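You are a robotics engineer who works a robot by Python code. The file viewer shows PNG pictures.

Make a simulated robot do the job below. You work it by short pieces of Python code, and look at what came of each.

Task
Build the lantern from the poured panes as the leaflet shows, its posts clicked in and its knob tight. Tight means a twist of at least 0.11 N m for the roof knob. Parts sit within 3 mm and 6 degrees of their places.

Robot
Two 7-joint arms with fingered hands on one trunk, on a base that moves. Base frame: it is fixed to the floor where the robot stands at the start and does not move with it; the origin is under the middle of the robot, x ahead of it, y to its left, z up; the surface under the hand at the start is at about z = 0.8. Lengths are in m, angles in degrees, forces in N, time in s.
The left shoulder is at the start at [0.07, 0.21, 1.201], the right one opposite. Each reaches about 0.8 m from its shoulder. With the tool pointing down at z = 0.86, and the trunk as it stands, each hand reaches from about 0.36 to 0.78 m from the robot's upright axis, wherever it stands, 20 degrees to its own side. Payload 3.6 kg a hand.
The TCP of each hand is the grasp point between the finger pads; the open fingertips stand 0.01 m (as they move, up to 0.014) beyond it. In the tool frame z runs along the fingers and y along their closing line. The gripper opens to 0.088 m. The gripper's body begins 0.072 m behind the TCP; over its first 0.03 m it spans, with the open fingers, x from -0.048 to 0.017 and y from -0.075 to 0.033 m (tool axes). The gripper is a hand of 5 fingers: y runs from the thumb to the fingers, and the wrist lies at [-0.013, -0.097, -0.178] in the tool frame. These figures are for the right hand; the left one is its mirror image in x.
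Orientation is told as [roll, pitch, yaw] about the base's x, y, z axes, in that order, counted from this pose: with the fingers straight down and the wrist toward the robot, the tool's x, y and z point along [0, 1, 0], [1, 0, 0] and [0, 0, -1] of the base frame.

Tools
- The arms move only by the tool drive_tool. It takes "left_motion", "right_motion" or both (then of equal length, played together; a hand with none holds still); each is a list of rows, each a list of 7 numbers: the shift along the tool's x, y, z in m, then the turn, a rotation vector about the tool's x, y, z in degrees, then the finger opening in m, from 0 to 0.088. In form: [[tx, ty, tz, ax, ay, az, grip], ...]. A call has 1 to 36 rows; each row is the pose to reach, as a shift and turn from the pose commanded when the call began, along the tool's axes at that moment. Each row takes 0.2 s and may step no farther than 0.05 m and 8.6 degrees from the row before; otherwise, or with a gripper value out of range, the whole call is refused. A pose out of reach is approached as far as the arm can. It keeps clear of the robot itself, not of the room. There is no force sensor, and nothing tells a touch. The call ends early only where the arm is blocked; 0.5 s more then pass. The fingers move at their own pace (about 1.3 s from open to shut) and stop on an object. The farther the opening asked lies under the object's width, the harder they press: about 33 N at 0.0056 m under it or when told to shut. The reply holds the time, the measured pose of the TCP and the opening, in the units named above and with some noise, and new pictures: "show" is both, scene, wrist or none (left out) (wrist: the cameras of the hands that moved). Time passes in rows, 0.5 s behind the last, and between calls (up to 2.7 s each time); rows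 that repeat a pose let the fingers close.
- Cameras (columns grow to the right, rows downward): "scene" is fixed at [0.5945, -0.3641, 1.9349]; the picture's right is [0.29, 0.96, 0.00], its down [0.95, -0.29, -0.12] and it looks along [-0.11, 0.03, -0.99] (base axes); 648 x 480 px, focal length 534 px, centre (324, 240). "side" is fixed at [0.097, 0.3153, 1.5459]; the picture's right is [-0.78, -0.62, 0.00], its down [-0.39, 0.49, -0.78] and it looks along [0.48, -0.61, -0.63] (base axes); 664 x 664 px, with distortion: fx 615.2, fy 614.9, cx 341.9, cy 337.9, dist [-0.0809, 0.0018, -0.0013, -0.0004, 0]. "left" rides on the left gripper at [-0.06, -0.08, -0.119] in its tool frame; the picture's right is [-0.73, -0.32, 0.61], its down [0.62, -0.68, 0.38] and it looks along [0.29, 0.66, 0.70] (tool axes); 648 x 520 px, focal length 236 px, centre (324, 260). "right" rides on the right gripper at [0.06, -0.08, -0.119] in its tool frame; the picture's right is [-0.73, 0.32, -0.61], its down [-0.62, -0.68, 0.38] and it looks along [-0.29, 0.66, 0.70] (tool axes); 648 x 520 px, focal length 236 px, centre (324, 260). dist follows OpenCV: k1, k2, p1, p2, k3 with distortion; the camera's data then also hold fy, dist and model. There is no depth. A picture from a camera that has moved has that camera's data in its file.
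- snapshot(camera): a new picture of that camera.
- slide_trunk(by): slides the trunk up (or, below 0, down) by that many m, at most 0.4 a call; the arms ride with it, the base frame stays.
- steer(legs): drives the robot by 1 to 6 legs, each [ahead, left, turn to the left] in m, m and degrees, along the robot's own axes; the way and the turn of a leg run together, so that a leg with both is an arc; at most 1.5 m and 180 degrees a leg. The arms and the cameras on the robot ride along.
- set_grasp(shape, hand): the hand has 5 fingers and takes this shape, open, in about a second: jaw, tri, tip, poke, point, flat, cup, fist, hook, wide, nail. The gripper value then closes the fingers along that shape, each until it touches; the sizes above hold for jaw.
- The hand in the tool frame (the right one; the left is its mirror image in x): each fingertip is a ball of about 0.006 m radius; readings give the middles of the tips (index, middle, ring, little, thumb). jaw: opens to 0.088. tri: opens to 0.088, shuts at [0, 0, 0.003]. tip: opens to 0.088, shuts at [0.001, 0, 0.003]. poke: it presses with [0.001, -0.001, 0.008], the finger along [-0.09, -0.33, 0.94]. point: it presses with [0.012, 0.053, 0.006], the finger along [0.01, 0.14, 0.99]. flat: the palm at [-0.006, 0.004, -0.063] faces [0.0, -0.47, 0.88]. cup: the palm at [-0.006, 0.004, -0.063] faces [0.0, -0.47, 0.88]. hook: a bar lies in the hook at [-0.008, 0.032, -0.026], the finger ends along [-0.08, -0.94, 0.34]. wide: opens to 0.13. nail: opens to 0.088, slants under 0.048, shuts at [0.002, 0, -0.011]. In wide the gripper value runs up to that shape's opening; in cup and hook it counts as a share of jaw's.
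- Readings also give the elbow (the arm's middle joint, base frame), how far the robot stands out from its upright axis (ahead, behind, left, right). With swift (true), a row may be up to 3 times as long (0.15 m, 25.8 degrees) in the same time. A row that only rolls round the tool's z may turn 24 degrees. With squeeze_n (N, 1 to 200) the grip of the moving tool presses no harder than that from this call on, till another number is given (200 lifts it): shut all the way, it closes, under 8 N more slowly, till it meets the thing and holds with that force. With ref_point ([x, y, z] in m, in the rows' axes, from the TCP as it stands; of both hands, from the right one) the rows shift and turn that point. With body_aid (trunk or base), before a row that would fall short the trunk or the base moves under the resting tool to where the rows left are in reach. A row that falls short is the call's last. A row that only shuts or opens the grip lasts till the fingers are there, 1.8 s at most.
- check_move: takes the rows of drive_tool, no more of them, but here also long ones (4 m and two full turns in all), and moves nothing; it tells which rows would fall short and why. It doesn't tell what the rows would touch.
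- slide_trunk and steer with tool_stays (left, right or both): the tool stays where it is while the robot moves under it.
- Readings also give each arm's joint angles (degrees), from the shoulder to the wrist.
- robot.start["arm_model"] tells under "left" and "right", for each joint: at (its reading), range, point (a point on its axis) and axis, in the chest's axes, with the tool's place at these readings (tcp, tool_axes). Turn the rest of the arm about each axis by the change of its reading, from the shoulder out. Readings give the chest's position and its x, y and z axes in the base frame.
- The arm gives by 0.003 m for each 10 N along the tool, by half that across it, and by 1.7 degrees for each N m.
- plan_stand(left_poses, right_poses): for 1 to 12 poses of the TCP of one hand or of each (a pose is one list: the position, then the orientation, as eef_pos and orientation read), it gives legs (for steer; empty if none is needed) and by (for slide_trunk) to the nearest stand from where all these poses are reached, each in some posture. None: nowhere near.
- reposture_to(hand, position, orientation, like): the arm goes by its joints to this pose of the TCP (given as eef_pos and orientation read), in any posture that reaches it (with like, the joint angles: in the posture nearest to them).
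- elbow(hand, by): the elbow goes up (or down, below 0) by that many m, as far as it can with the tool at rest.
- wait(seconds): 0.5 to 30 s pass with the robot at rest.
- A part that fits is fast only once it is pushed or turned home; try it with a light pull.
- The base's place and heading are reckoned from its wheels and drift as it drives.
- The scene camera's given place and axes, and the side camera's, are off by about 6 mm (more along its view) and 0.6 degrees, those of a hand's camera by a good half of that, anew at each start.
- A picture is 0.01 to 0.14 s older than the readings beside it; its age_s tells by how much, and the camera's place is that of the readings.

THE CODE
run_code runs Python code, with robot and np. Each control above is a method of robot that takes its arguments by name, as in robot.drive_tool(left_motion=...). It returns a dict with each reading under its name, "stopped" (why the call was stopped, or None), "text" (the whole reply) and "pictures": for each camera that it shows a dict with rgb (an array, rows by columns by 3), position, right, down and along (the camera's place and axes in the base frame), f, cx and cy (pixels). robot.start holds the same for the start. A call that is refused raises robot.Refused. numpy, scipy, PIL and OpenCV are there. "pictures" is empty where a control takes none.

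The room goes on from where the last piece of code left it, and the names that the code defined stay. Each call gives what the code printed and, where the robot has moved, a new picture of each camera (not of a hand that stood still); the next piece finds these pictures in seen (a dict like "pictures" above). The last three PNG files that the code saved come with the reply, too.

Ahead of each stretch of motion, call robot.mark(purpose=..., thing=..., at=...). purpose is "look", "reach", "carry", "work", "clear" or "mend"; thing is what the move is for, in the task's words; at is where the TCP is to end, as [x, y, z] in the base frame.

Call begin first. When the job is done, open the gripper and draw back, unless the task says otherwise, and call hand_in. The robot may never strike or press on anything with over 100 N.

Request:
begin()

```text
The code runs in /workdir/runs/start0.
clock: 0.0
left_eef_pos: [0.589, 0.0217, 1.1511]
left_orientation: [0.1, 0.1, 0.1]
left_width: 0.0875
left_shape: jaw
left_fingertips: [[-0.005, 0.0485, 0.0023], [0.0086, 0.0505, 0.0028], [0.0228, 0.0493, 0.0002], [0.0359, 0.0481, -0.0165], [-0.0002, -0.0496, 0.0009]]
left_joint angles: [108.6, 20.8, -92.1, 87.6, 72.9, -80.9, 68.5]
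left_elbow: [0.3516, 0.2923, 1.2956]
right_eef_pos: [0.3399, -0.4567, 1.1146]
right_orientation: [0.1, 0.1, -0.1]
right_width: 0.0878
right_shape: jaw
right_fingertips: [[0.0045, 0.0486, 0.002], [-0.0087, 0.0505, 0.0026], [-0.0229, 0.0502, -0.0001], [-0.0363, 0.0477, -0.0154], [-0.0003, -0.0504, 0.0016]]
right_joint angles: [-63.6, 66.4, 91.6, 126.3, 88.6, -80.9, 12.8]
right_elbow: [-0.0178, -0.5072, 1.1598]
trunk travel left (down, up): [-0.737, 0.203]
robot x, y, heading: [-0.0007, 0.0048, -0.0]
stands out: [0.653, 0.267, 0.353, 0.561]
chest position: [0.0029, -0.0014, 1.2027]
chest axes: [[1.0, 0.0, -0.002], [0.0, 1.0, 0.0014], [0.002, -0.0014, 1.0]]
at 0 s; pictures: scene, right, left, side
```

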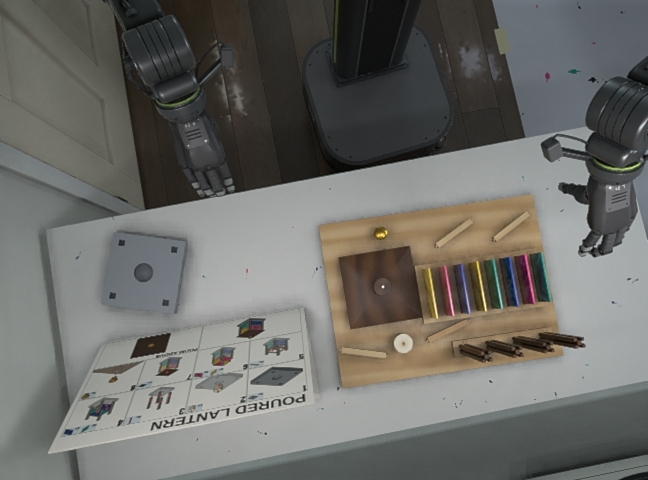

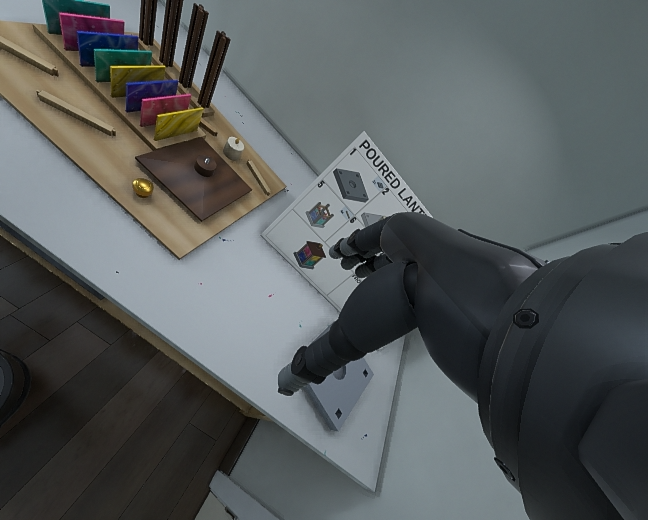

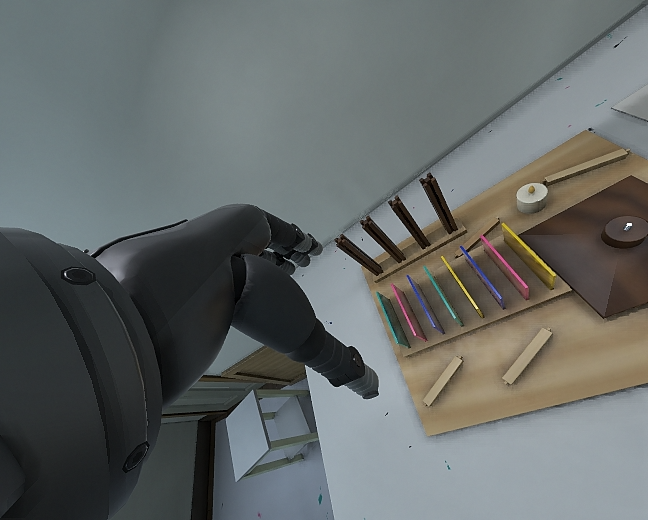

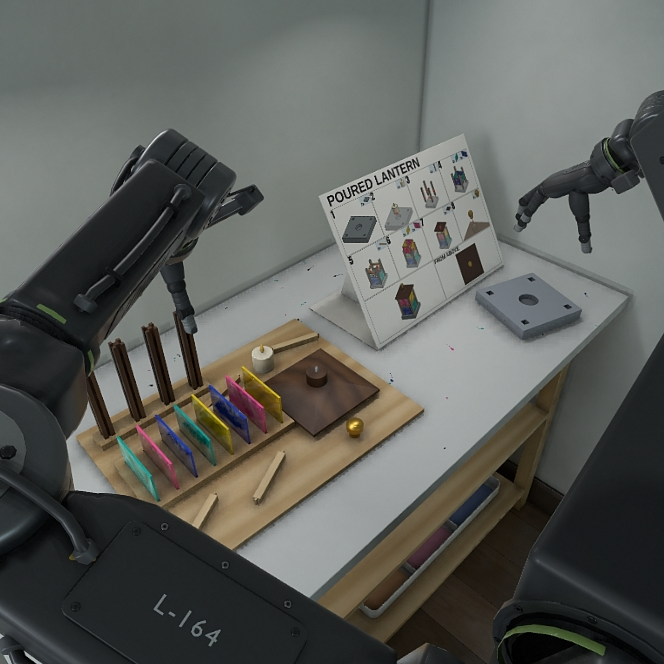

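```python
from PIL import Image
import cv2, os
print(os.getcwd())
print(robot.start.keys())
P=robot.start['pictures']
for k,v in P.items():
    print(k,{a:(b if a!='rgb' else b.shape) for a,b in v.items()})
print(robot.start['arm_model'])
def crop(img,x0,y0,x1,y1,s,name,rot=0):
    c=img[y0:y1,x0:x1]
    c=cv2.resize(c,None,fx=s,fy=s,interpolation=cv2.INTER_CUBIC)
    if rot: c=np.ascontiguousarray(np.rot90(c,rot))
    Image.fromarray(c).save(name)
crop(P['scene']['rgb'],40,295,330,460,5,'a.png',2)
crop(P['side']['rgb'],305,125,515,355,5,'b.png')
crop(P['scene']['rgb'],310,185,600,395,5,'c.png')
```

```text
/workdir/runs/start0
dict_keys(['stopped', 'text', 'clock', 'left_eef_pos', 'left_orientation', 'left_width', 'left_shape', 'left_fingertips', 'left_joint angles', 'left_elbow', 'right_eef_pos', 'right_orientation', 'right_width', 'right_shape', 'right_fingertips', 'right_joint angles', 'right_elbow', 'trunk travel left (down, up)', 'robot x, y, heading', 'stands out', 'chest position', 'chest axes', 'pictures', 'arm_model'])
scene {'position': array([ 0.5945, -0.3641,  1.9349]), 'right': array([0.2894, 0.9572, 0.    ]), 'down': array([ 0.9505, -0.2873, -0.1186]), 'along': array([-0.1135,  0.0343, -0.9929]), 'f': 534.5, 'cx': 324.0, 'cy': 240.0, 'age_s': 0.116, 'rgb': (480, 648, 3)}
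right {'position': array([ 0.2593, -0.3973,  1.2348]), 'right': array([ 0.323 , -0.7268,  0.6062]), 'down': array([-0.6827, -0.6225, -0.3827]), 'along': array([ 0.6555, -0.2903, -0.6973]), 'f': 235.7, 'cx': 324.0, 'cy': 260.0, 'age_s': 0.026, 'rgb': (520, 648, 3)}
left {'position': array([ 0.508 , -0.039 ,  1.2715]), 'right': array([-0.3229, -0.7262, -0.6069]), 'down': array([-0.6824,  0.623 , -0.3824]), 'along': array([ 0.6559,  0.2906, -0.6967]), 'f': 235.7, 'cx': 324.0, 'cy': 260.0, 'age_s': 0.035, 'rgb': (520, 648, 3)}
side {'position': array([0.097 , 0.3153, 1.5459]), 'right': array([-0.7829, -0.6221,  0.    ]), 'down': array([-0.3916,  0.4928, -0.777 ]), 'along': array([ 0.4834, -0.6083, -0.6295]), 'f': 615.2, 'cx': 341.9, 'cy': 337.9, 'fy': 614.9, 'dist': array([-0.0809,  0.0018, -0.0013, -0.0004,  0.    ]), 'model': 'radial', 'age_s': 0.104, 'rgb': (664, 664, 3)}
{'left': {'at': [108.58, 20.82, -92.06, 87.59, 72.92, -80.87, 68.52], 'range': [[-66.0, 170.0], [-23.0, 147.0], [-147.0, 147.0], [2.0, 144.0], [-164.0, 164.0], [-81.0, 81.0], [-172.0, 172.0]], 'point': [[0.0676, 0.1441, 0.0001], [0.0676, 0.212, 0.0], [0.149, 0.2448, 0.0275], [0.3493, 0.294, 0.0941], [0.4105, 0.2199, 0.1114], [0.4867, 0.0381, 0.13], [0.5199, 0.038, 0.0862]], 'axis': [[0.0, -1.0, 0.0014], [-0.3205, 0.0014, 0.9472], [-0.8854, -0.3559, -0.2991], [0.3082, 0.0322, -0.9508], [-0.3848, 0.9182, -0.0937], [-0.7411, -0.3679, -0.5616], [-0.6042, 0.0008, 0.7968]], 'slides': [False, False, False, False, False, False, False], 'tcp': [0.5841, 0.0253, -0.0475], 'tool_axes': [[-0.001, 1.0, -0.0017], [1.0, 0.001, 0.003], [0.003, -0.0017, -1.0]]}, 'right': {'at': [-63.57, 66.36, 91.6, 126.32, 88.57, -80.92, 12.85], 'range': [[-66.0, 170.0], [-23.0, 147.0], [-147.0, 147.0], [2.0, 144.0], [-164.0, 164.0], [-81.0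, 81.0], [-172.0, 172.0]], 'point': [[0.0676, -0.1406, 0.0005], [0.0676, -0.2086, 0.0006], [0.0345, -0.2929, -0.0158], [-0.019, -0.5013, -0.0413], [0.0669, -0.5092, 0.0045], [0.2377, -0.4656, 0.0947], [0.2709, -0.4656, 0.0509]], 'axis': [[0.0, -1.0, 0.0014], [-0.4469, 0.0013, 0.8946], [-0.3587, -0.9164, -0.1779], [-0.4695, 0.0124, 0.8828], [0.8625, 0.2203, 0.4556], [0.1771, -0.9747, 0.1362], [0.6043, -0.0016, -0.7968]], 'slides': [False, False, False, False, False, False, False], 'tcp': [0.3351, -0.4533, -0.0829], 'tool_axes': [[0.0001, 1.0, -0.0019], [1.0, -0.0001, 0.0031], [0.0031, -0.0019, -1.0]]}}
at 0 s; pictures: a.png, b.png, c.png
```

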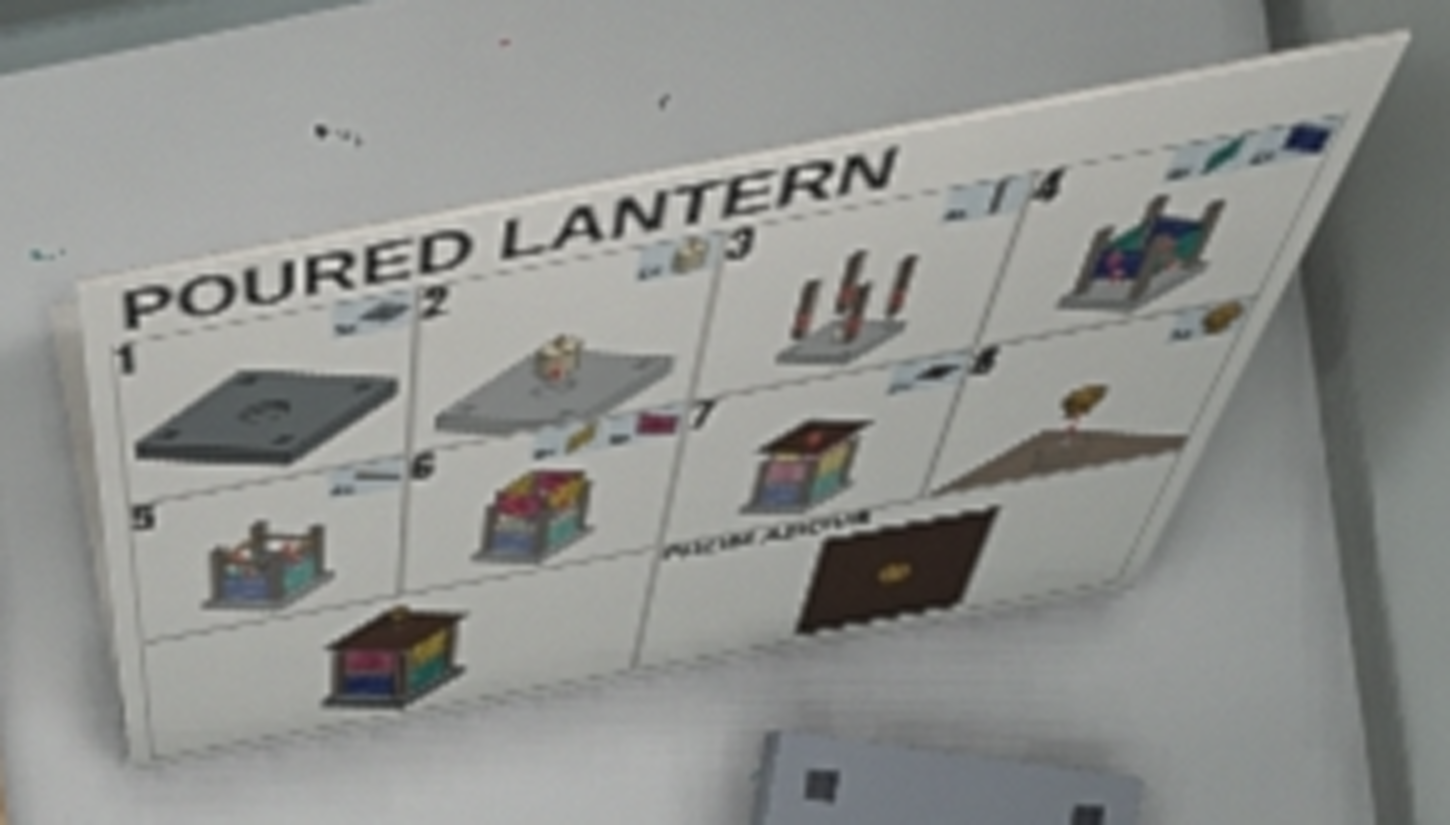

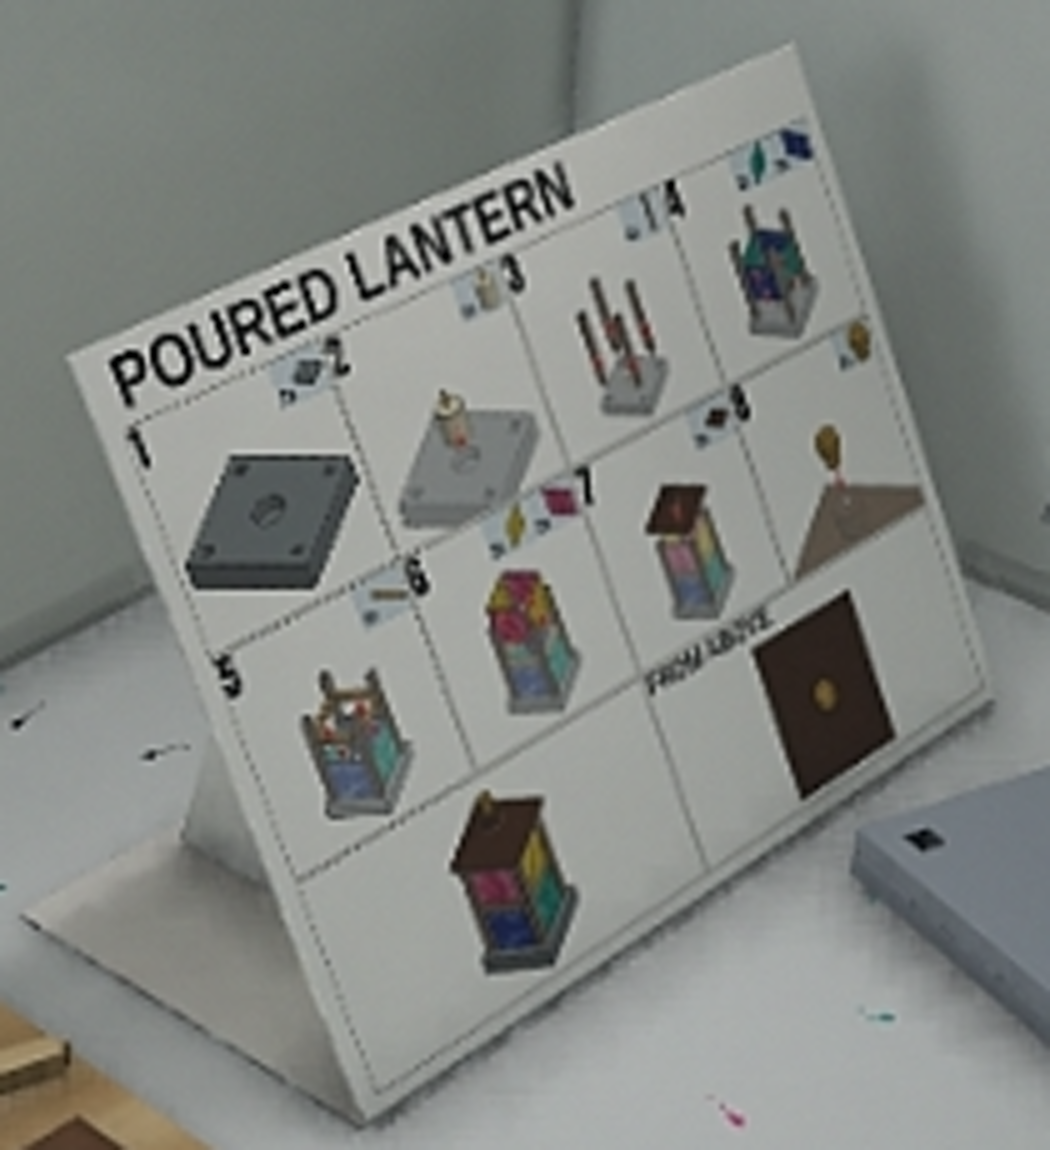

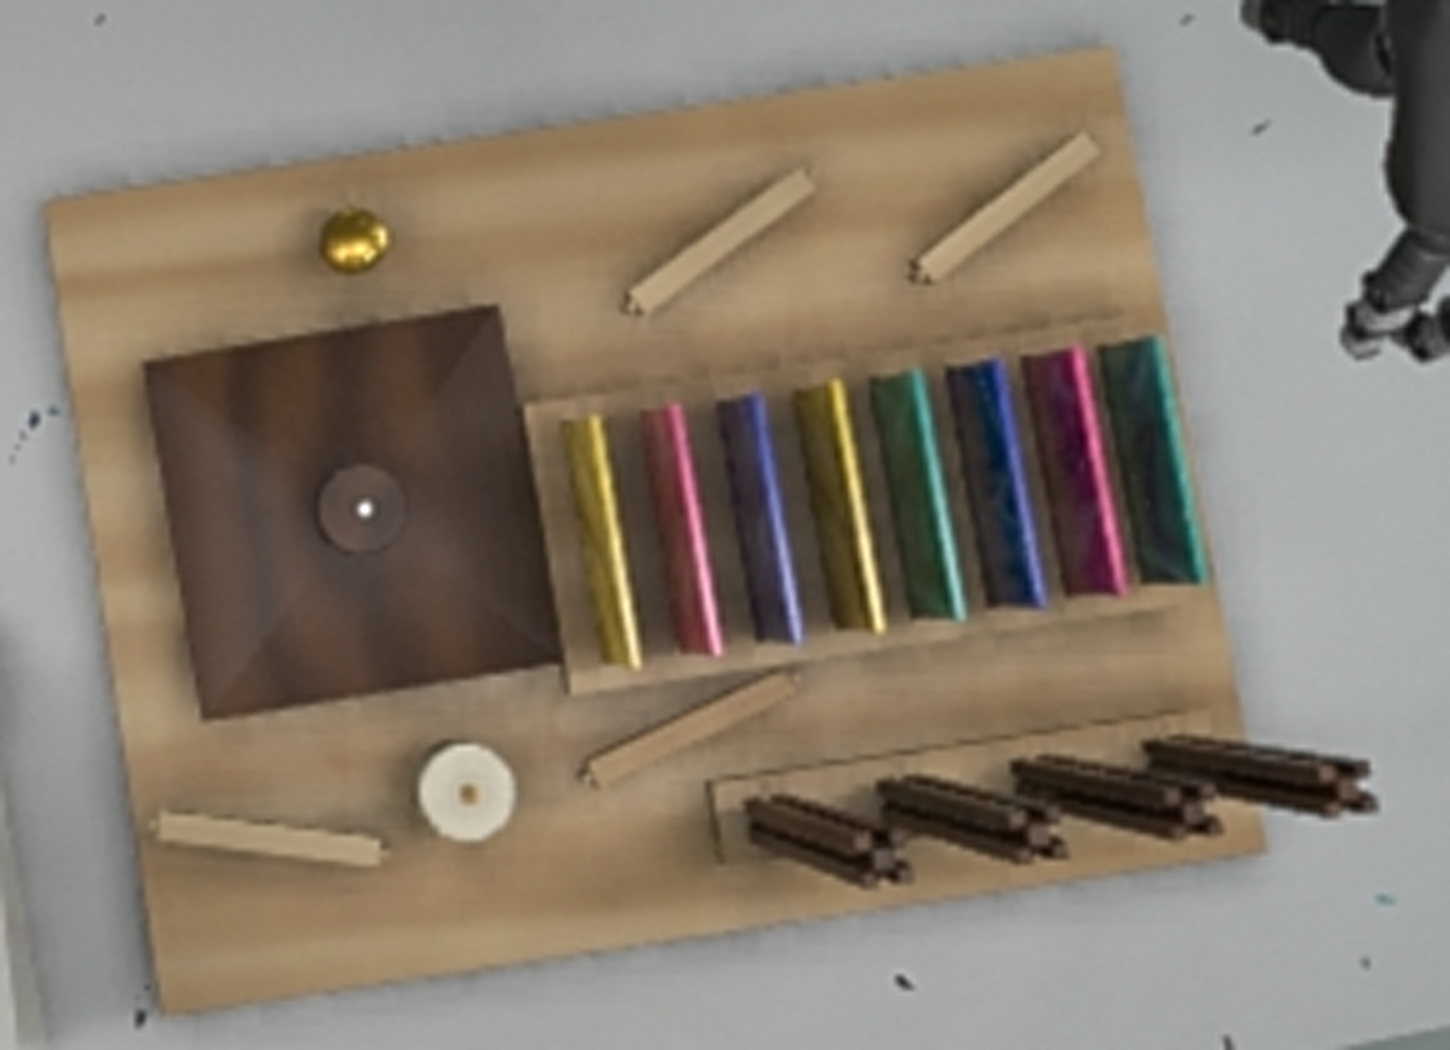

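```python
import time
def snap(cam,n=1):
    acc=None
    for i in range(n):
        r=robot.snapshot(camera=cam)
        p=r['pictures'][cam]
        a=p['rgb'].astype(np.float32)
        acc=a if acc is None else acc+a
    q=dict(p); q['rgb']=np.clip(acc/n+0.5,0,255).astype(np.uint8); q['f32']=acc/n
    return q
t=time.time()
r=robot.snapshot(camera='scene'); print(r.keys(), r['text'], time.time()-t)
S0={c:snap(c,8) for c in ['scene','side','left','right']}
print(time.time()-t)
r=robot.snapshot(camera='scene'); print(r['text'])
crop(S0['side']['rgb'],70,300,430,560,4,'a.png')
crop(S0['left']['rgb'],320,110,648,450,4,'b.png')
crop(S0['right']['rgb'],0,0,300,270,5,'c.png')
```

```text
dict_keys(['stopped', 'text', 'taken', 'pictures']) taken 0.9494948387145996
18.624873638153076
taken
at 0 s; pictures: a.png, b.png, c.png
```

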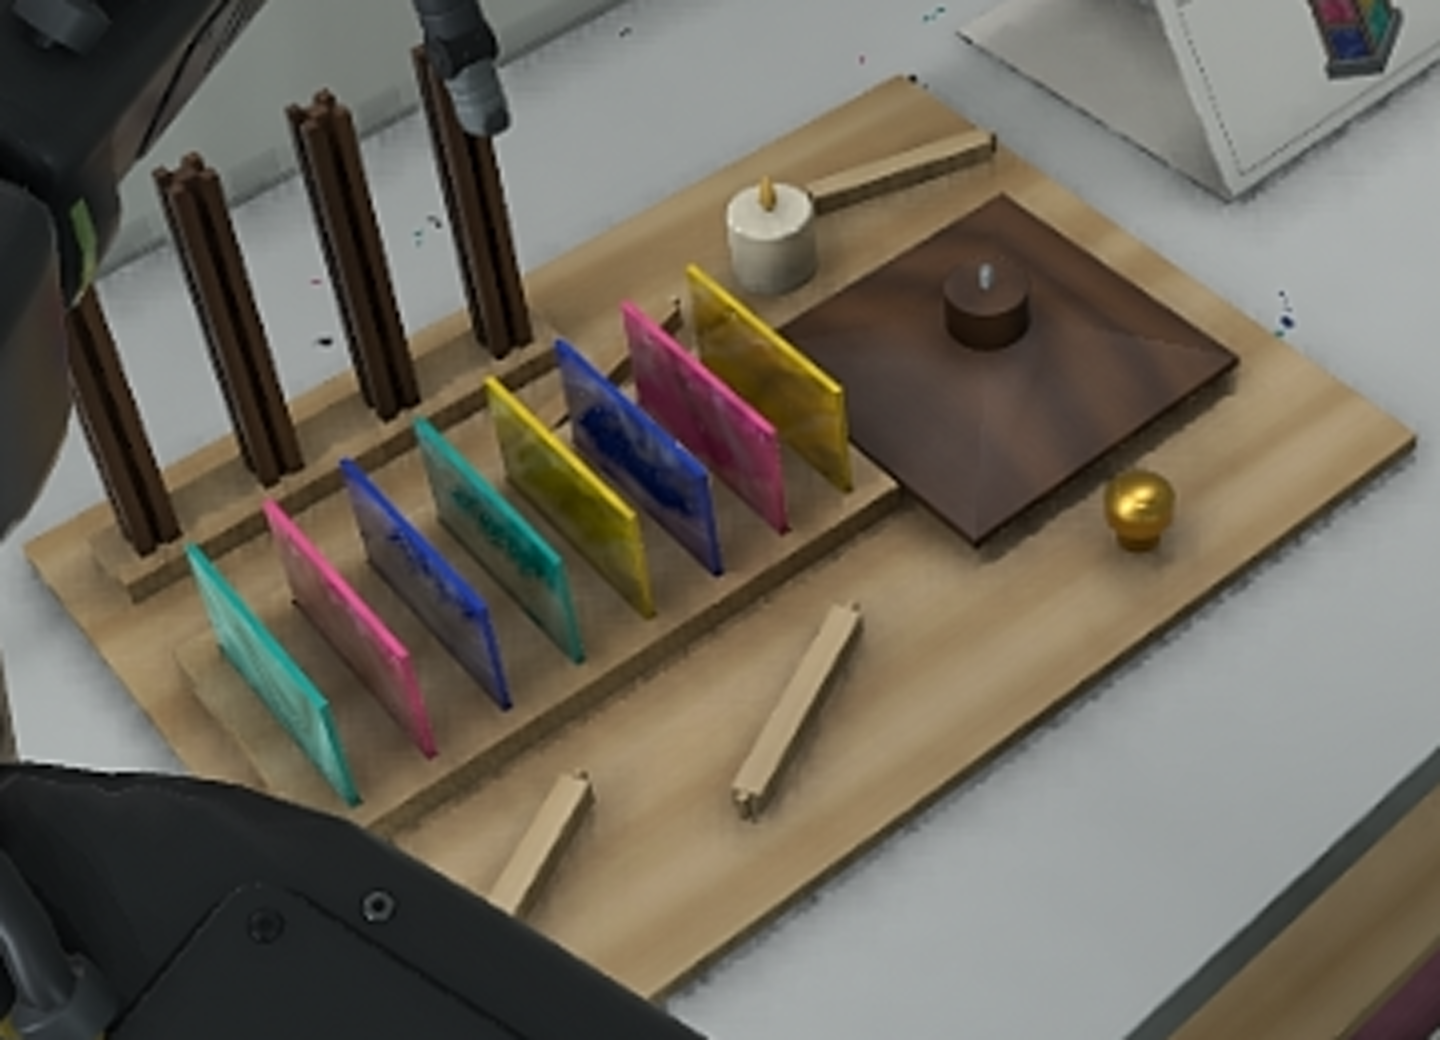

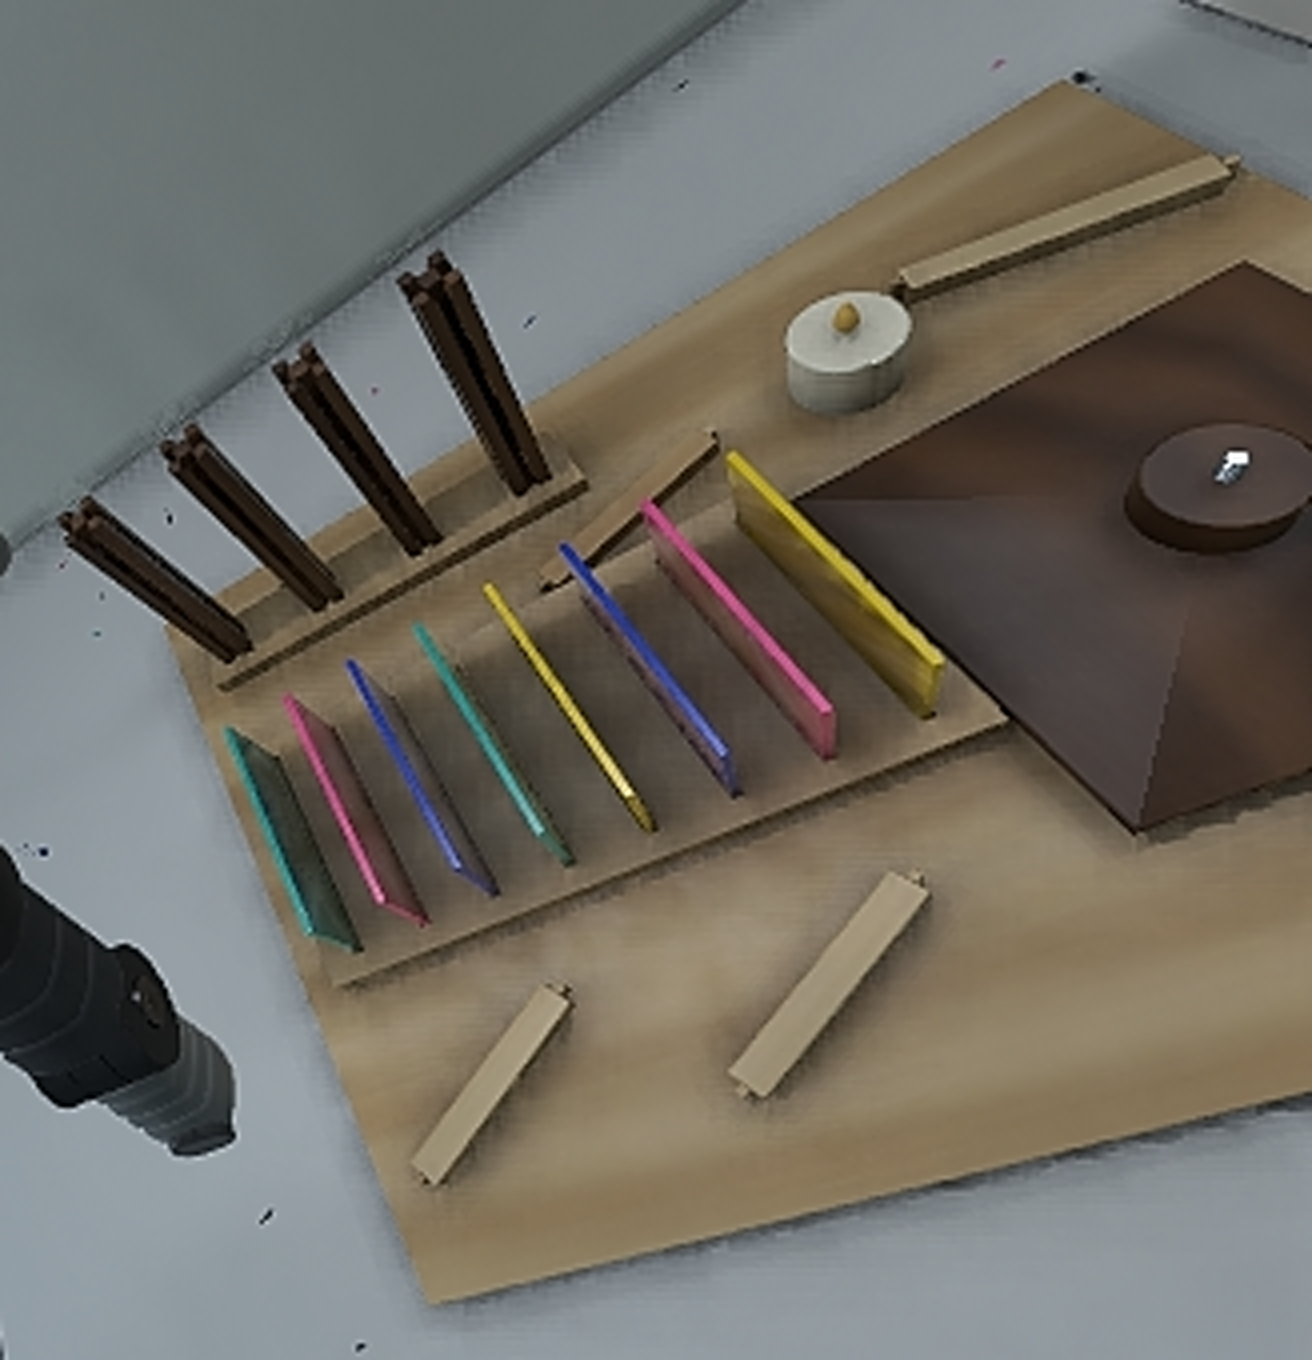

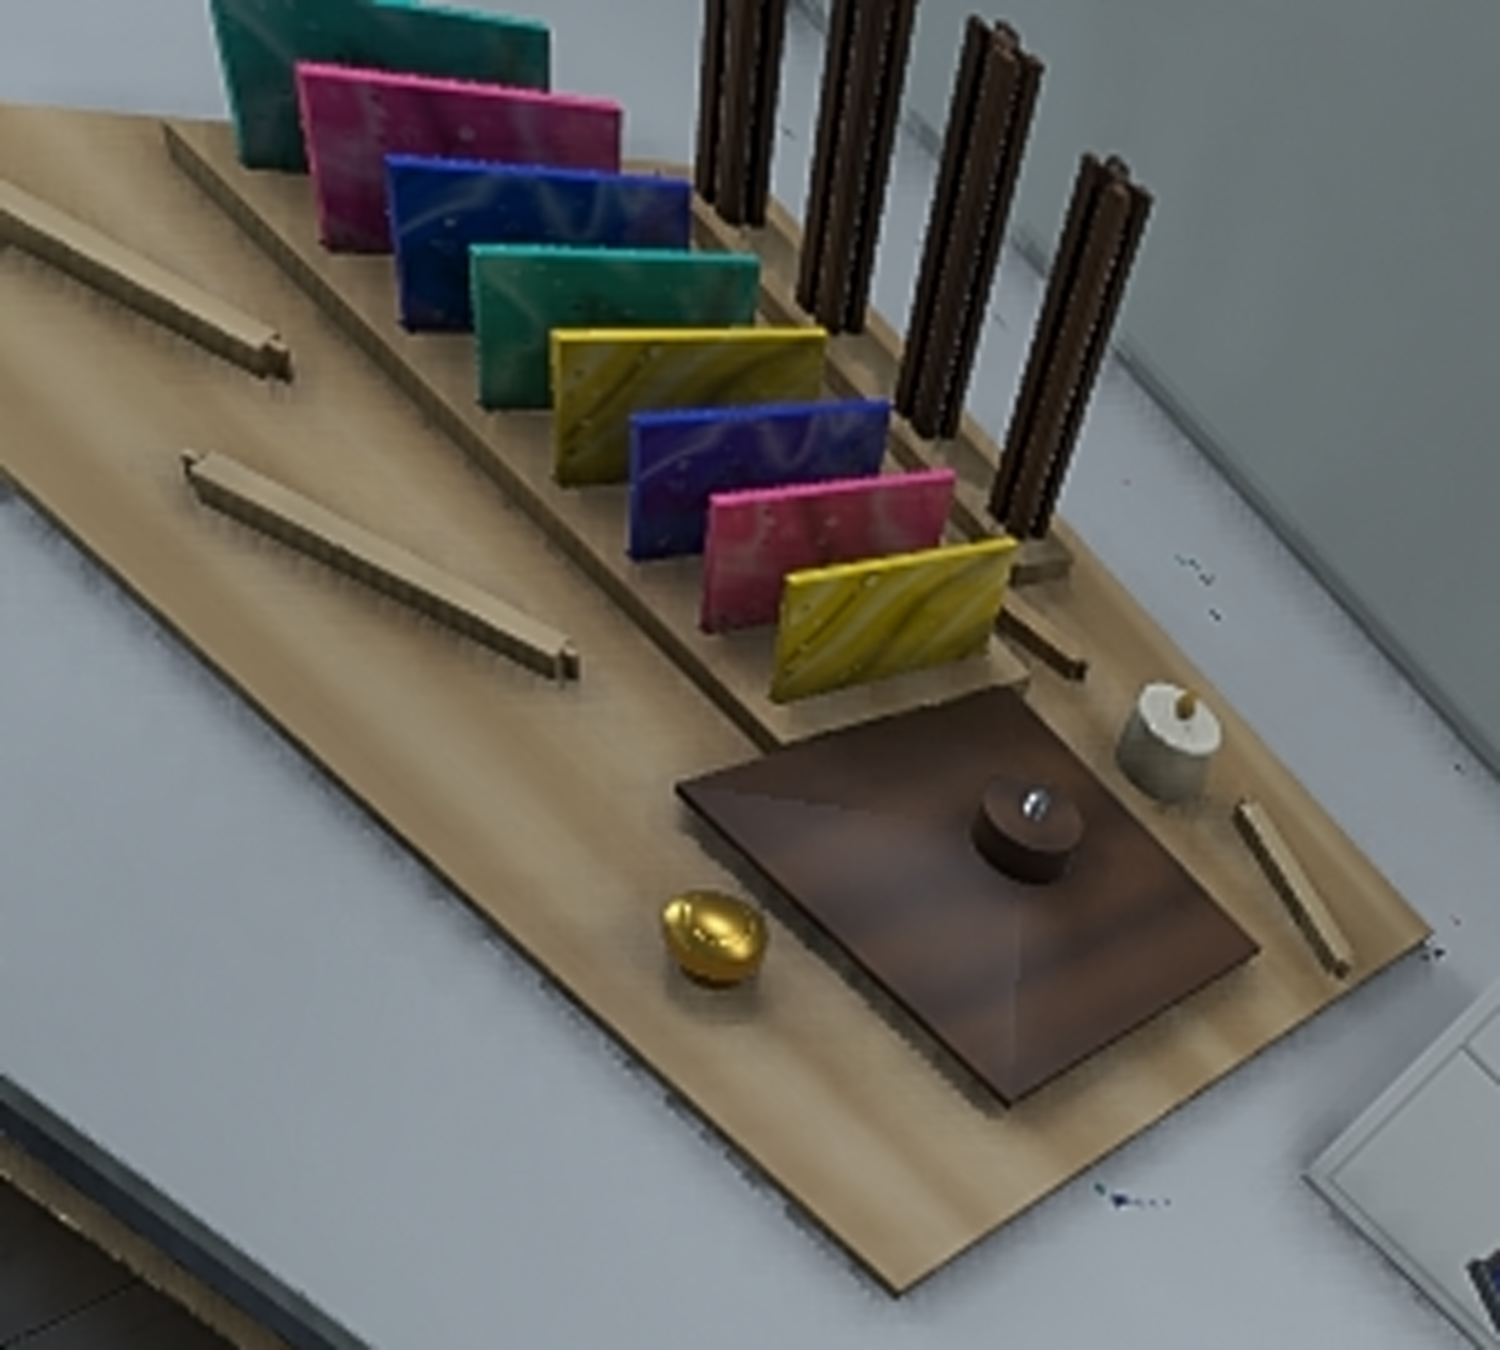

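```python
def rectify(img,pts,W,H,name):
    M=cv2.getPerspectiveTransform(np.float32(pts),np.float32([[0,0],[W,0],[W,H],[0,H]]))
    o=cv2.warpPerspective(img,M,(W,H),flags=cv2.INTER_LANCZOS4)
    Image.fromarray(o).save(name)
f=lambda x,y:(305+(x+.5)/5-.5,125+(y+.5)/5-.5)
rectify(S0['side']['rgb'],[f(68,355),f(795,42),f(993,700),f(365,1120)],1500,1060,'a.png')
g=lambda x,y:(330-(x+.5)/5-.5,460-(y+.5)/5-.5)
rectify(S0['scene']['rgb'],[g(78,282),g(1408,32),g(1135,592),g(130,770)],1500,1060,'b.png')
im1=cv2.resize(S0['scene']['rgb'][220:325,90:200],None,fx=7,fy=7,interpolation=cv2.INTER_CUBIC)
im2=cv2.resize(S0['side']['rgb'][255:360,470:590],None,fx=7,fy=7,interpolation=cv2.INTER_CUBIC)
Image.fromarray(np.hstack([im1,im2])).save('c.png')
```

```text
at 0 s; pictures: a.png, b.png, c.png
```

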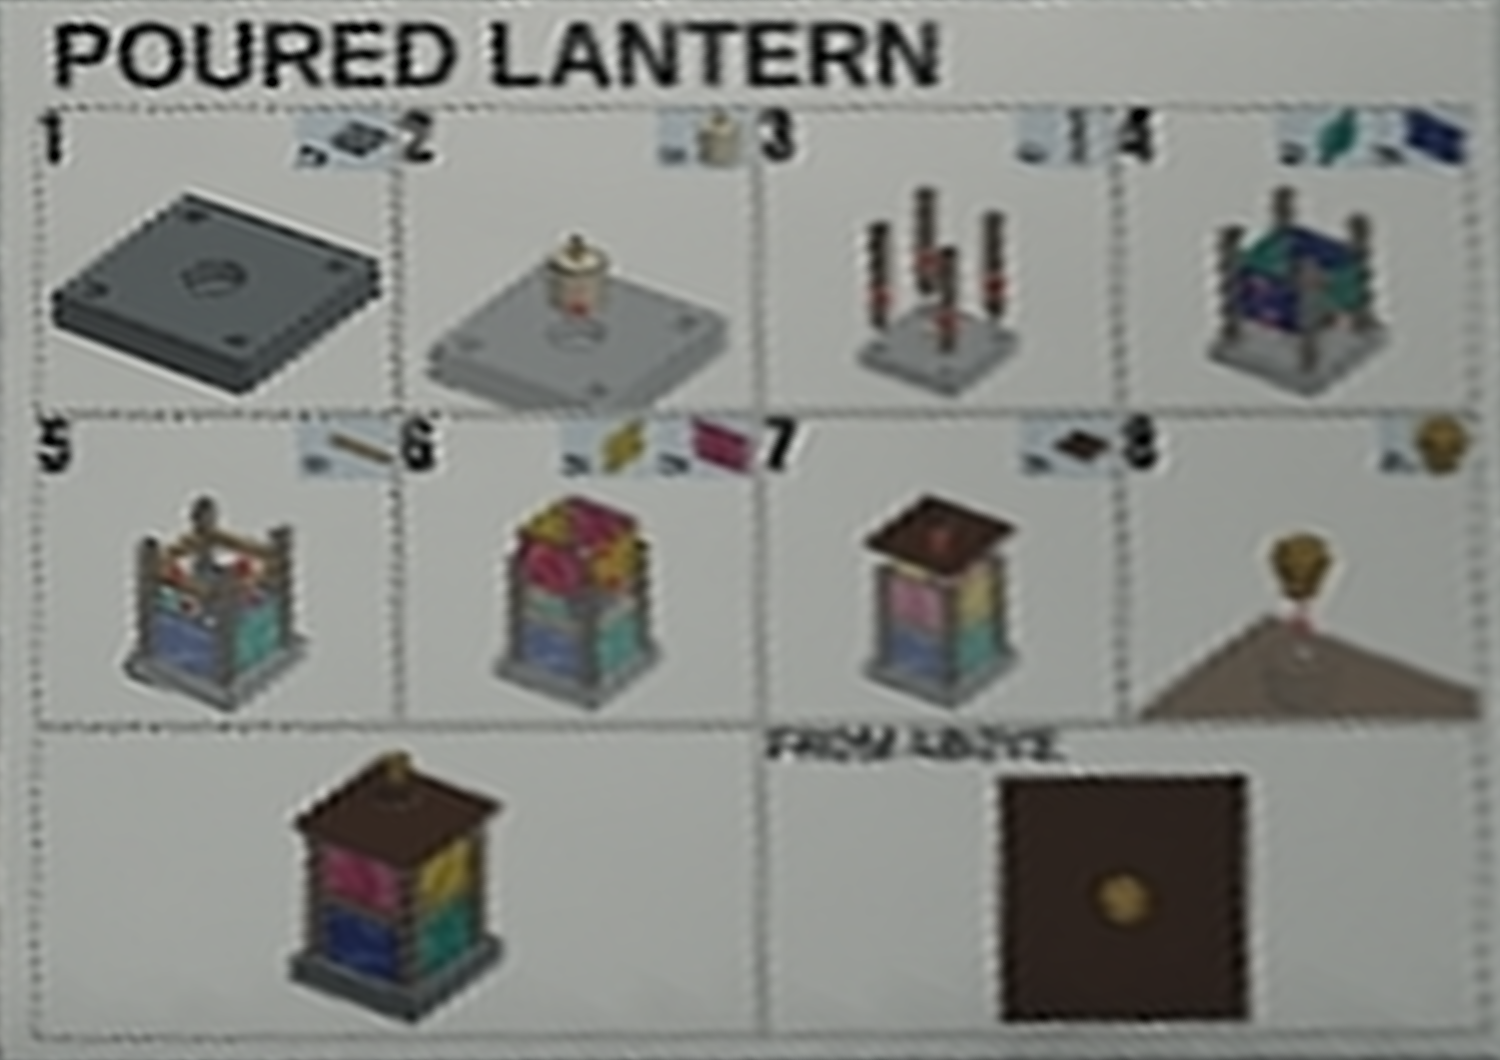

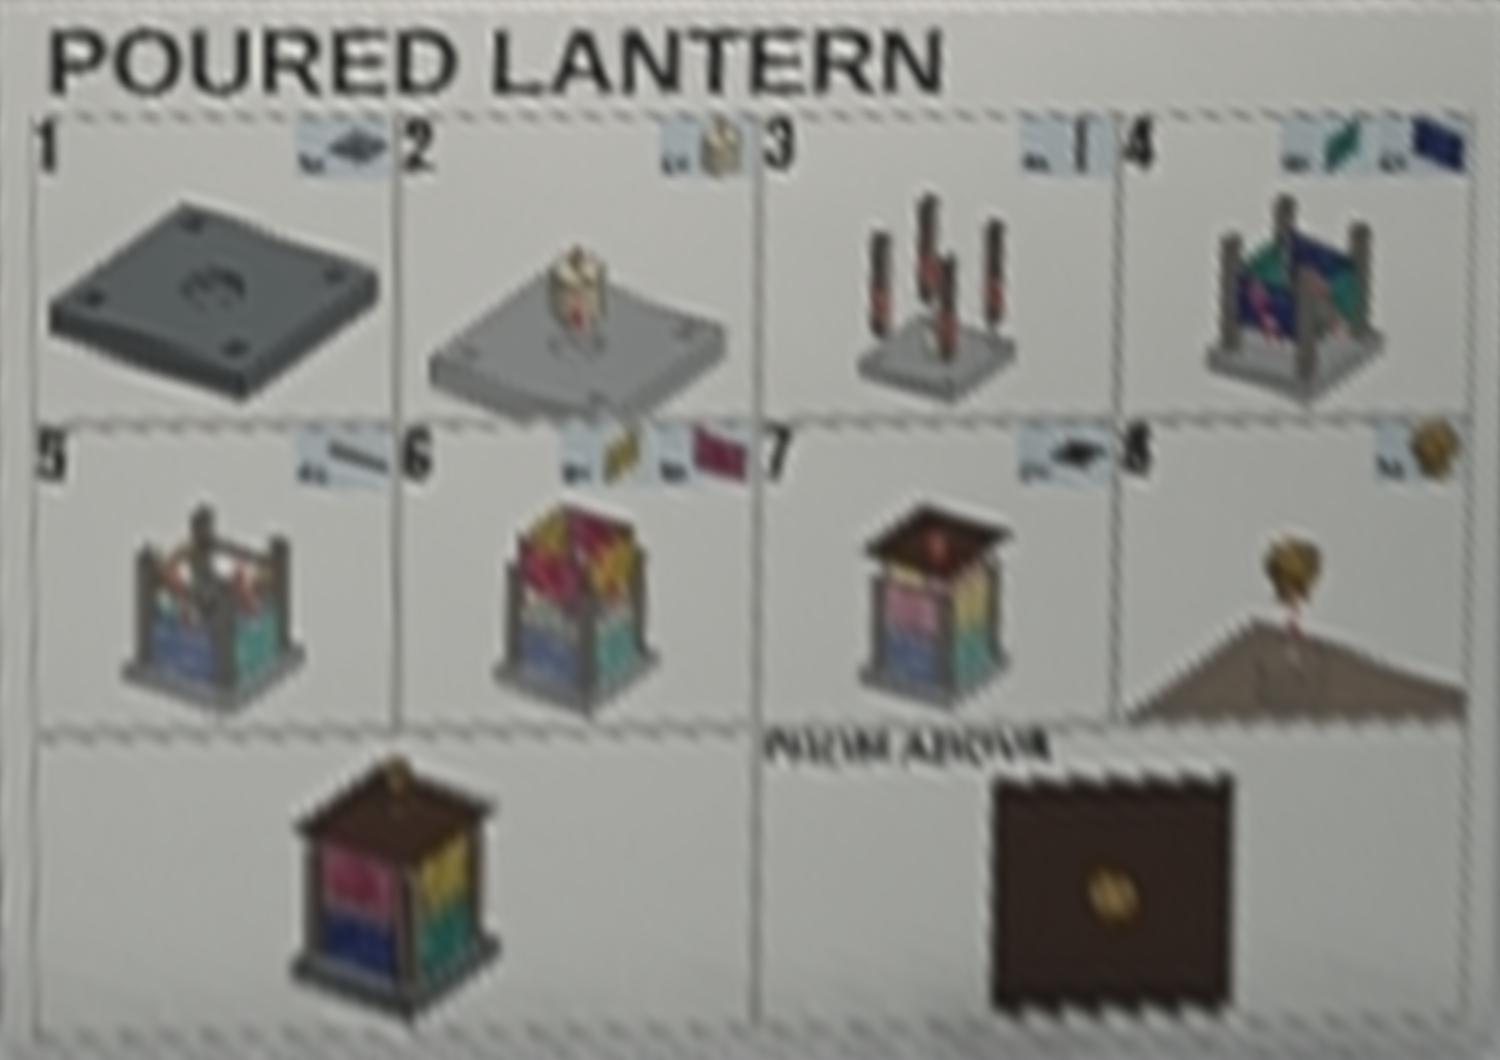

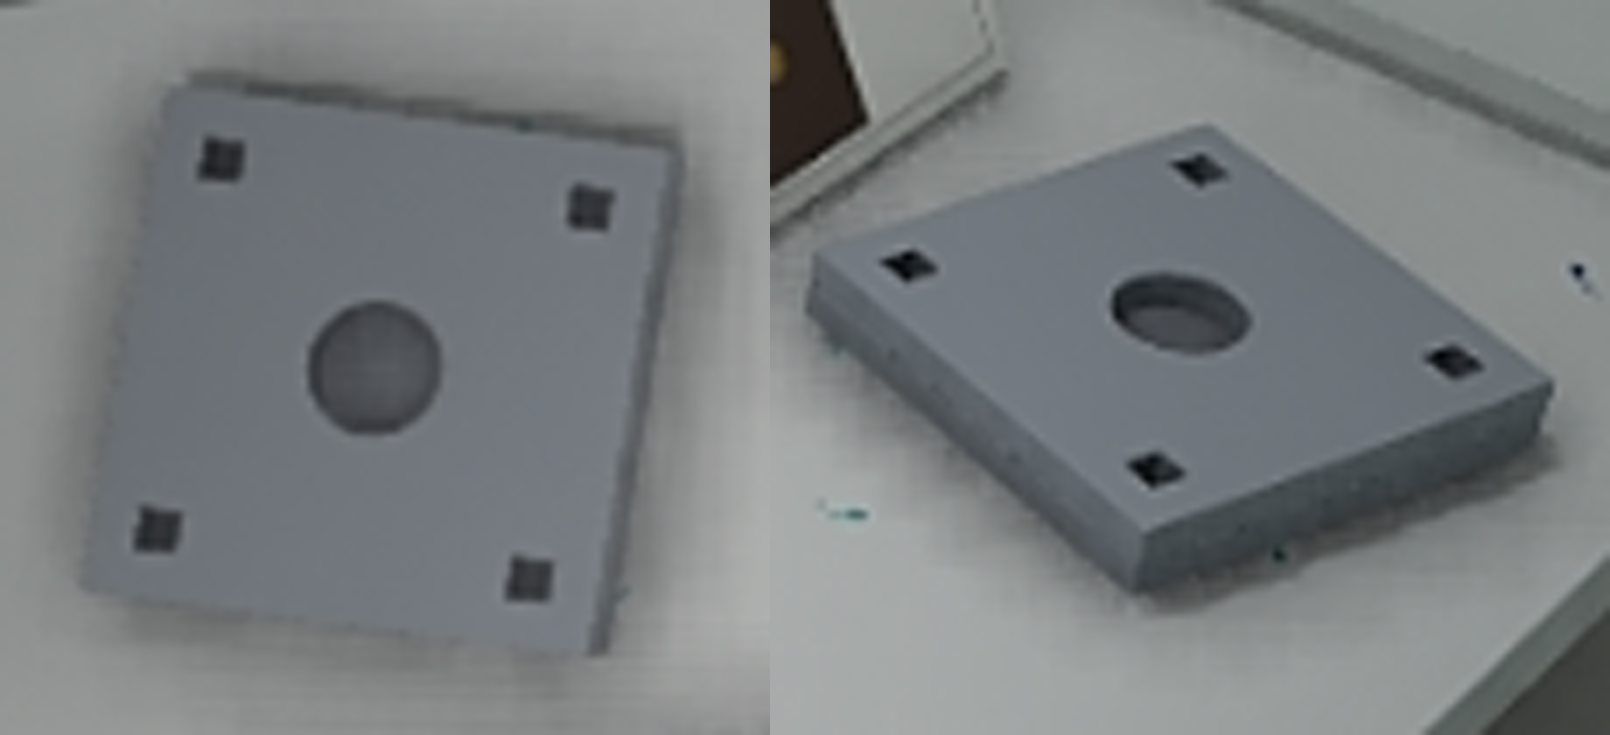

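```python
from scipy.spatial.transform import Rotation as Rot
from scipy.optimize import least_squares
np.set_printoptions(precision=4,suppress=True,linewidth=160)
def camR(c):
    M=np.array([c['right'],c['down'],c['along']],float).T
    U,_,Vt=np.linalg.svd(M); return U@Vt
def proj(c,X):
    X=np.atleast_2d(np.asarray(X,float))
    Y=(X-c['position'])@camR(c)
    x=Y[:,0]/Y[:,2]; y=Y[:,1]/Y[:,2]
    if 'dist' in c:
        k1,k2,p1,p2,k3=c['dist']; r2=x*x+y*y; d=1+k1*r2+k2*r2**2+k3*r2**3
        x,y=x*d+2*p1*x*y+p2*(r2+2*x*x), y*d+p1*(r2+2*y*y)+2*p2*x*y
    return np.stack([c['f']*x+c['cx'],c.get('fy',c['f'])*y+c['cy']],1)
def ray(c,uv):
    x=(uv[0]-c['cx'])/c['f']; y=(uv[1]-c['cy'])/c.get('fy',c['f'])
    if 'dist' in c:
        k1,k2,p1,p2,k3=c['dist']; x0,y0=x,y
        for i in range(12):
            r2=x*x+y*y; d=1+k1*r2+k2*r2**2+k3*r2**3
            x,y=(x0-2*p1*x*y-p2*(r2+2*x*x))/d,(y0-p1*(r2+2*y*y)-2*p2*x*y)/d
    v=camR(c)@np.array([x,y,1]); return v/np.linalg.norm(v)
def onz(c,uv,z):
    v=ray(c,uv); return c['position']+v*(z-c['position'][2])/v[2]
def tri(obs):
    A=np.zeros((3,3)); b=np.zeros(3)
    for c,uv in obs:
        v=ray(c,uv); M=np.eye(3)-np.outer(v,v); A+=M; b+=M@c['position']
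    X=np.linalg.solve(A,b)
    X=least_squares(lambda X:np.concatenate([proj(c,X)[0]-np.array(uv) for c,uv in obs]),X).x
    return X,[proj(c,X)[0]-np.array(uv) for c,uv in obs]
# continuous pixel coords (pixel centre = i+0.5)
sc=lambda x,y:(310+x/5,185+y/5)
sd=lambda x,y:(70+x/4,300+y/4)
lf=lambda x,y:(320+x/4,110+y/4)
rt=lambda x,y:(x/5,y/5)
sb=lambda x,y:(90+x/7,220+y/7)
db=lambda x,y:(470+(x-770)/7,255+y/7)
OBS={
'tray_nr':{'scene':sc(46,203),'side':sd(1415,437),'right':rt(897,1292)},
'tray_fr':{'scene':sc(163,1015),'side':sd(900,75),'right':rt(1433,932),'left':lf(1065,79)},
'tray_nl':{'scene':sc(1113,45),'left':lf(430,1303)},
'tray_fl':{'scene':sc(1267,850),'side':sd(24,545),'left':lf(163,628)},
'roof_nr':{'scene':sc(145,364),'side':sd(1239,356),'right':rt(1010,1100)},
'roof_fr':{'scene':sc(203,721),'side':sd(1002,193),'right':rt(1260,948),'left':lf(1245,260)},
'roof_nl':{'scene':sc(498,305),'side':sd(977,541),'right':rt(676,787),'left':lf(1137,829)},
'stud':{'scene':sc(365,509),'side':sd(986,267),'right':rt(1038,793),'left':lf(1238,458)},
'knob':{'scene':sc(354,240),'side':sd(1140,505),'right':rt(715,933)},
'flame':{'scene':sc(468,794),'side':sd(767,194),'right':rt(1187,705),'left':lf(846,319)},
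'p1n':{'scene':sc(595,416),'side':sd(840,391),'right':rt(789,577),'left':lf(939,663)},
'p1f':{'scene':sc(634,668),'side':sd(691,267),'right':rt(1016,540),'left':lf(732,454)},
'p2n':{'scene':sc(675,404),'side':sd(771,431),'right':rt(711,496),'left':lf(828,712)},
'p2f':{'scene':sc(716,655),'side':sd(627,304),'right':rt(953,472),'left':lf(647,501)},
'p4n':{'scene':sc(836,380),'side':sd(631,517),'right':rt(553,332),'left':lf(632,797)},
'p4f':{'scene':sc(879,631),'side':sd(489,379),'right':rt(824,330),'left':lf(488,586)},
'p7n':{'scene':sc(1076,347),'side':sd(402,657),'right':rt(299,65),'left':lf(381,903)},
'p7f':{'scene':sc(1122,594),'side':sd(268,502),'right':rt(621,105),'left':lf(288,696)},
'p8n':{'scene':sc(1155,337),'side':sd(322,706),'left':lf(311,935)},
'p8f':{'scene':sc(1201,582),'side':sd(191,547),'right':rt(549,27),'left':lf(229,729)},
'post1':{'scene':sc(883,860),'right':rt(1116,178),'left':lf(437,278)},
'post2':{'scene':sc(1037,835),'side':sd(320,107),'right':rt(1005,45),'left':lf(301,369)},
'post3':{'scene':sc(1194,811),'side':sd(187,172),'left':lf(186,447)},
'h_nr':{'scene':sb(222,160),'side':db(1453,360)},
'h_nl':{'scene':sb(590,207),'side':db(1155,469)},
'h_fl':{'scene':sb(530,579),'side':db(909,265)},
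'h_fr':{'scene':sb(158,530),'side':db(1199,170)},
'h_c':{'scene':sb(375,368),'side':db(1181,313)},
}
for k,o in OBS.items():
    X,res=tri([(S0[c],uv) for c,uv in o.items()])
    print(k,X,{c:np.round(r,1).tolist() for c,r in zip(o,res)})
crop(S0['right']['rgb'],270,310,400,450,8,'a.png')
```

```text
tray_nr [ 0.4381 -0.3315  0.8139] {'scene': [-1.8, 2.6], 'side': [-0.4, -1.4], 'right': [-3.0, 0.4]}
tray_fr [ 0.7717 -0.3798  0.8125] {'scene': [-0.9, 1.5], 'side': [-1.7, 0.4], 'right': [-1.5, -1.5], 'left': [1.8, 0.5]}
tray_nl [0.5094 0.0857 0.9142] {'scene': [0.3, 0.2], 'left': [0.2, 0.0]}
tray_fl [0.8344 0.0719 0.8196] {'scene': [-1.8, -0.3], 'side': [-1.7, -0.8], 'left': [0.3, 1.1]}
roof_nr [ 0.515  -0.312   0.8288] {'scene': [-2.0, 1.8], 'side': [-0.5, -1.1], 'right': [-2.8, -0.0]}
roof_fr [ 0.6647 -0.3301  0.8251] {'scene': [-0.8, 2.8], 'side': [-2.1, 0.4], 'right': [-1.7, -1.3], 'left': [1.9, 0.8]}
roof_nl [ 0.5388 -0.1654  0.8214] {'scene': [-2.4, 4.5], 'side': [-2.2, 0.2], 'right': [-3.0, -0.6], 'left': [1.5, 0.1]}
stud [ 0.6018 -0.2475  0.8726] {'scene': [-1.5, 3.4], 'side': [-2.0, 0.4], 'right': [-2.0, -1.1], 'left': [1.5, 0.6]}
knob [ 0.4944 -0.2166  0.832 ] {'scene': [-2.8, 3.7], 'side': [-0.5, -1.3], 'right': [-3.6, 0.1]}
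flame [ 0.7201 -0.2395  0.8546] {'scene': [-1.3, 2.7], 'side': [-1.5, 0.6], 'right': [-2.2, -1.9], 'left': [2.1, 0.3]}
p1n [ 0.5945 -0.1528  0.8793] {'scene': [-2.6, 4.5], 'side': [-2.0, 0.1], 'right': [-3.1, -1.0], 'left': [1.6, 0.2]}
p1f [ 0.6901 -0.1675  0.8801] {'scene': [-2.2, 3.1], 'side': [-1.5, 0.1], 'right': [-2.9, -1.4], 'left': [1.8, 0.2]}
p2n [ 0.5992 -0.1211  0.8795] {'scene': [-2.6, 4.5], 'side': [-1.3, 0.2], 'right': [-3.2, -1.0], 'left': [1.4, -0.2]}
p2f [ 0.6945 -0.1362  0.8799] {'scene': [-2.7, 3.2], 'side': [-1.5, -0.1], 'right': [-2.9, -1.4], 'left': [1.6, 0.3]}
p4n [ 0.6091 -0.0586  0.8783] {'scene': [-3.3, 5.0], 'side': [-1.0, 0.1], 'right': [-3.5, -1.0], 'left': [1.1, -0.5]}
p4f [ 0.705  -0.0732  0.8793] {'scene': [-3.1, 3.7], 'side': [-1.3, 0.0], 'right': [-3.2, -1.6], 'left': [1.6, 0.1]}
p7n [0.6253 0.0363 0.8762] {'scene': [-3.7, 5.6], 'side': [-1.2, 0.1], 'right': [-4.1, -0.7], 'left': [1.6, -1.4]}
p7f [0.7205 0.0209 0.8776] {'scene': [-4.0, 4.7], 'side': [-1.1, 0.0], 'right': [-3.9, -1.4], 'left': [1.4, -0.5]}
p8n [0.6233 0.0703 0.8859] {'scene': [-1.8, 1.3], 'side': [-1.2, -0.8], 'left': [-0.1, 2.1]}
p8f [0.7255 0.0523 0.8766] {'scene': [-4.0, 4.9], 'side': [-1.1, -0.1], 'right': [-4.1, -1.2], 'left': [1.5, -0.7]}
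post1 [ 0.7693 -0.1249  0.976 ] {'scene': [-3.7, 3.0], 'right': [-2.1, -2.1], 'left': [0.0, 1.0]}
post2 [ 0.7775 -0.0715  0.9767] {'scene': [-4.2, 3.6], 'side': [-1.4, 1.3], 'right': [-2.3, -2.9], 'left': [1.8, -0.0]}
post3 [ 0.7786 -0.0142  0.9858] {'scene': [-2.6, -0.1], 'side': [-1.4, -1.1], 'left': [-0.7, 1.4]}
h_nr [ 0.3537 -0.7287  0.8346] {'scene': [0.2, 0.2], 'side': [0.3, -0.0]}
h_nl [ 0.3987 -0.628   0.8345] {'scene': [0.2, 0.2], 'side': [0.3, -0.0]}
h_fl [ 0.4986 -0.6734  0.8341] {'scene': [-0.0, -0.0], 'side': [-0.0, 0.0]}
h_fr [ 0.4534 -0.7739  0.8339] {'scene': [0.0, 0.0], 'side': [0.1, -0.0]}
h_c [ 0.4257 -0.7013  0.8339] {'scene': [-0.0, -0.0], 'side': [-0.0, 0.0]}
at 0 s; pictures: a.png
```

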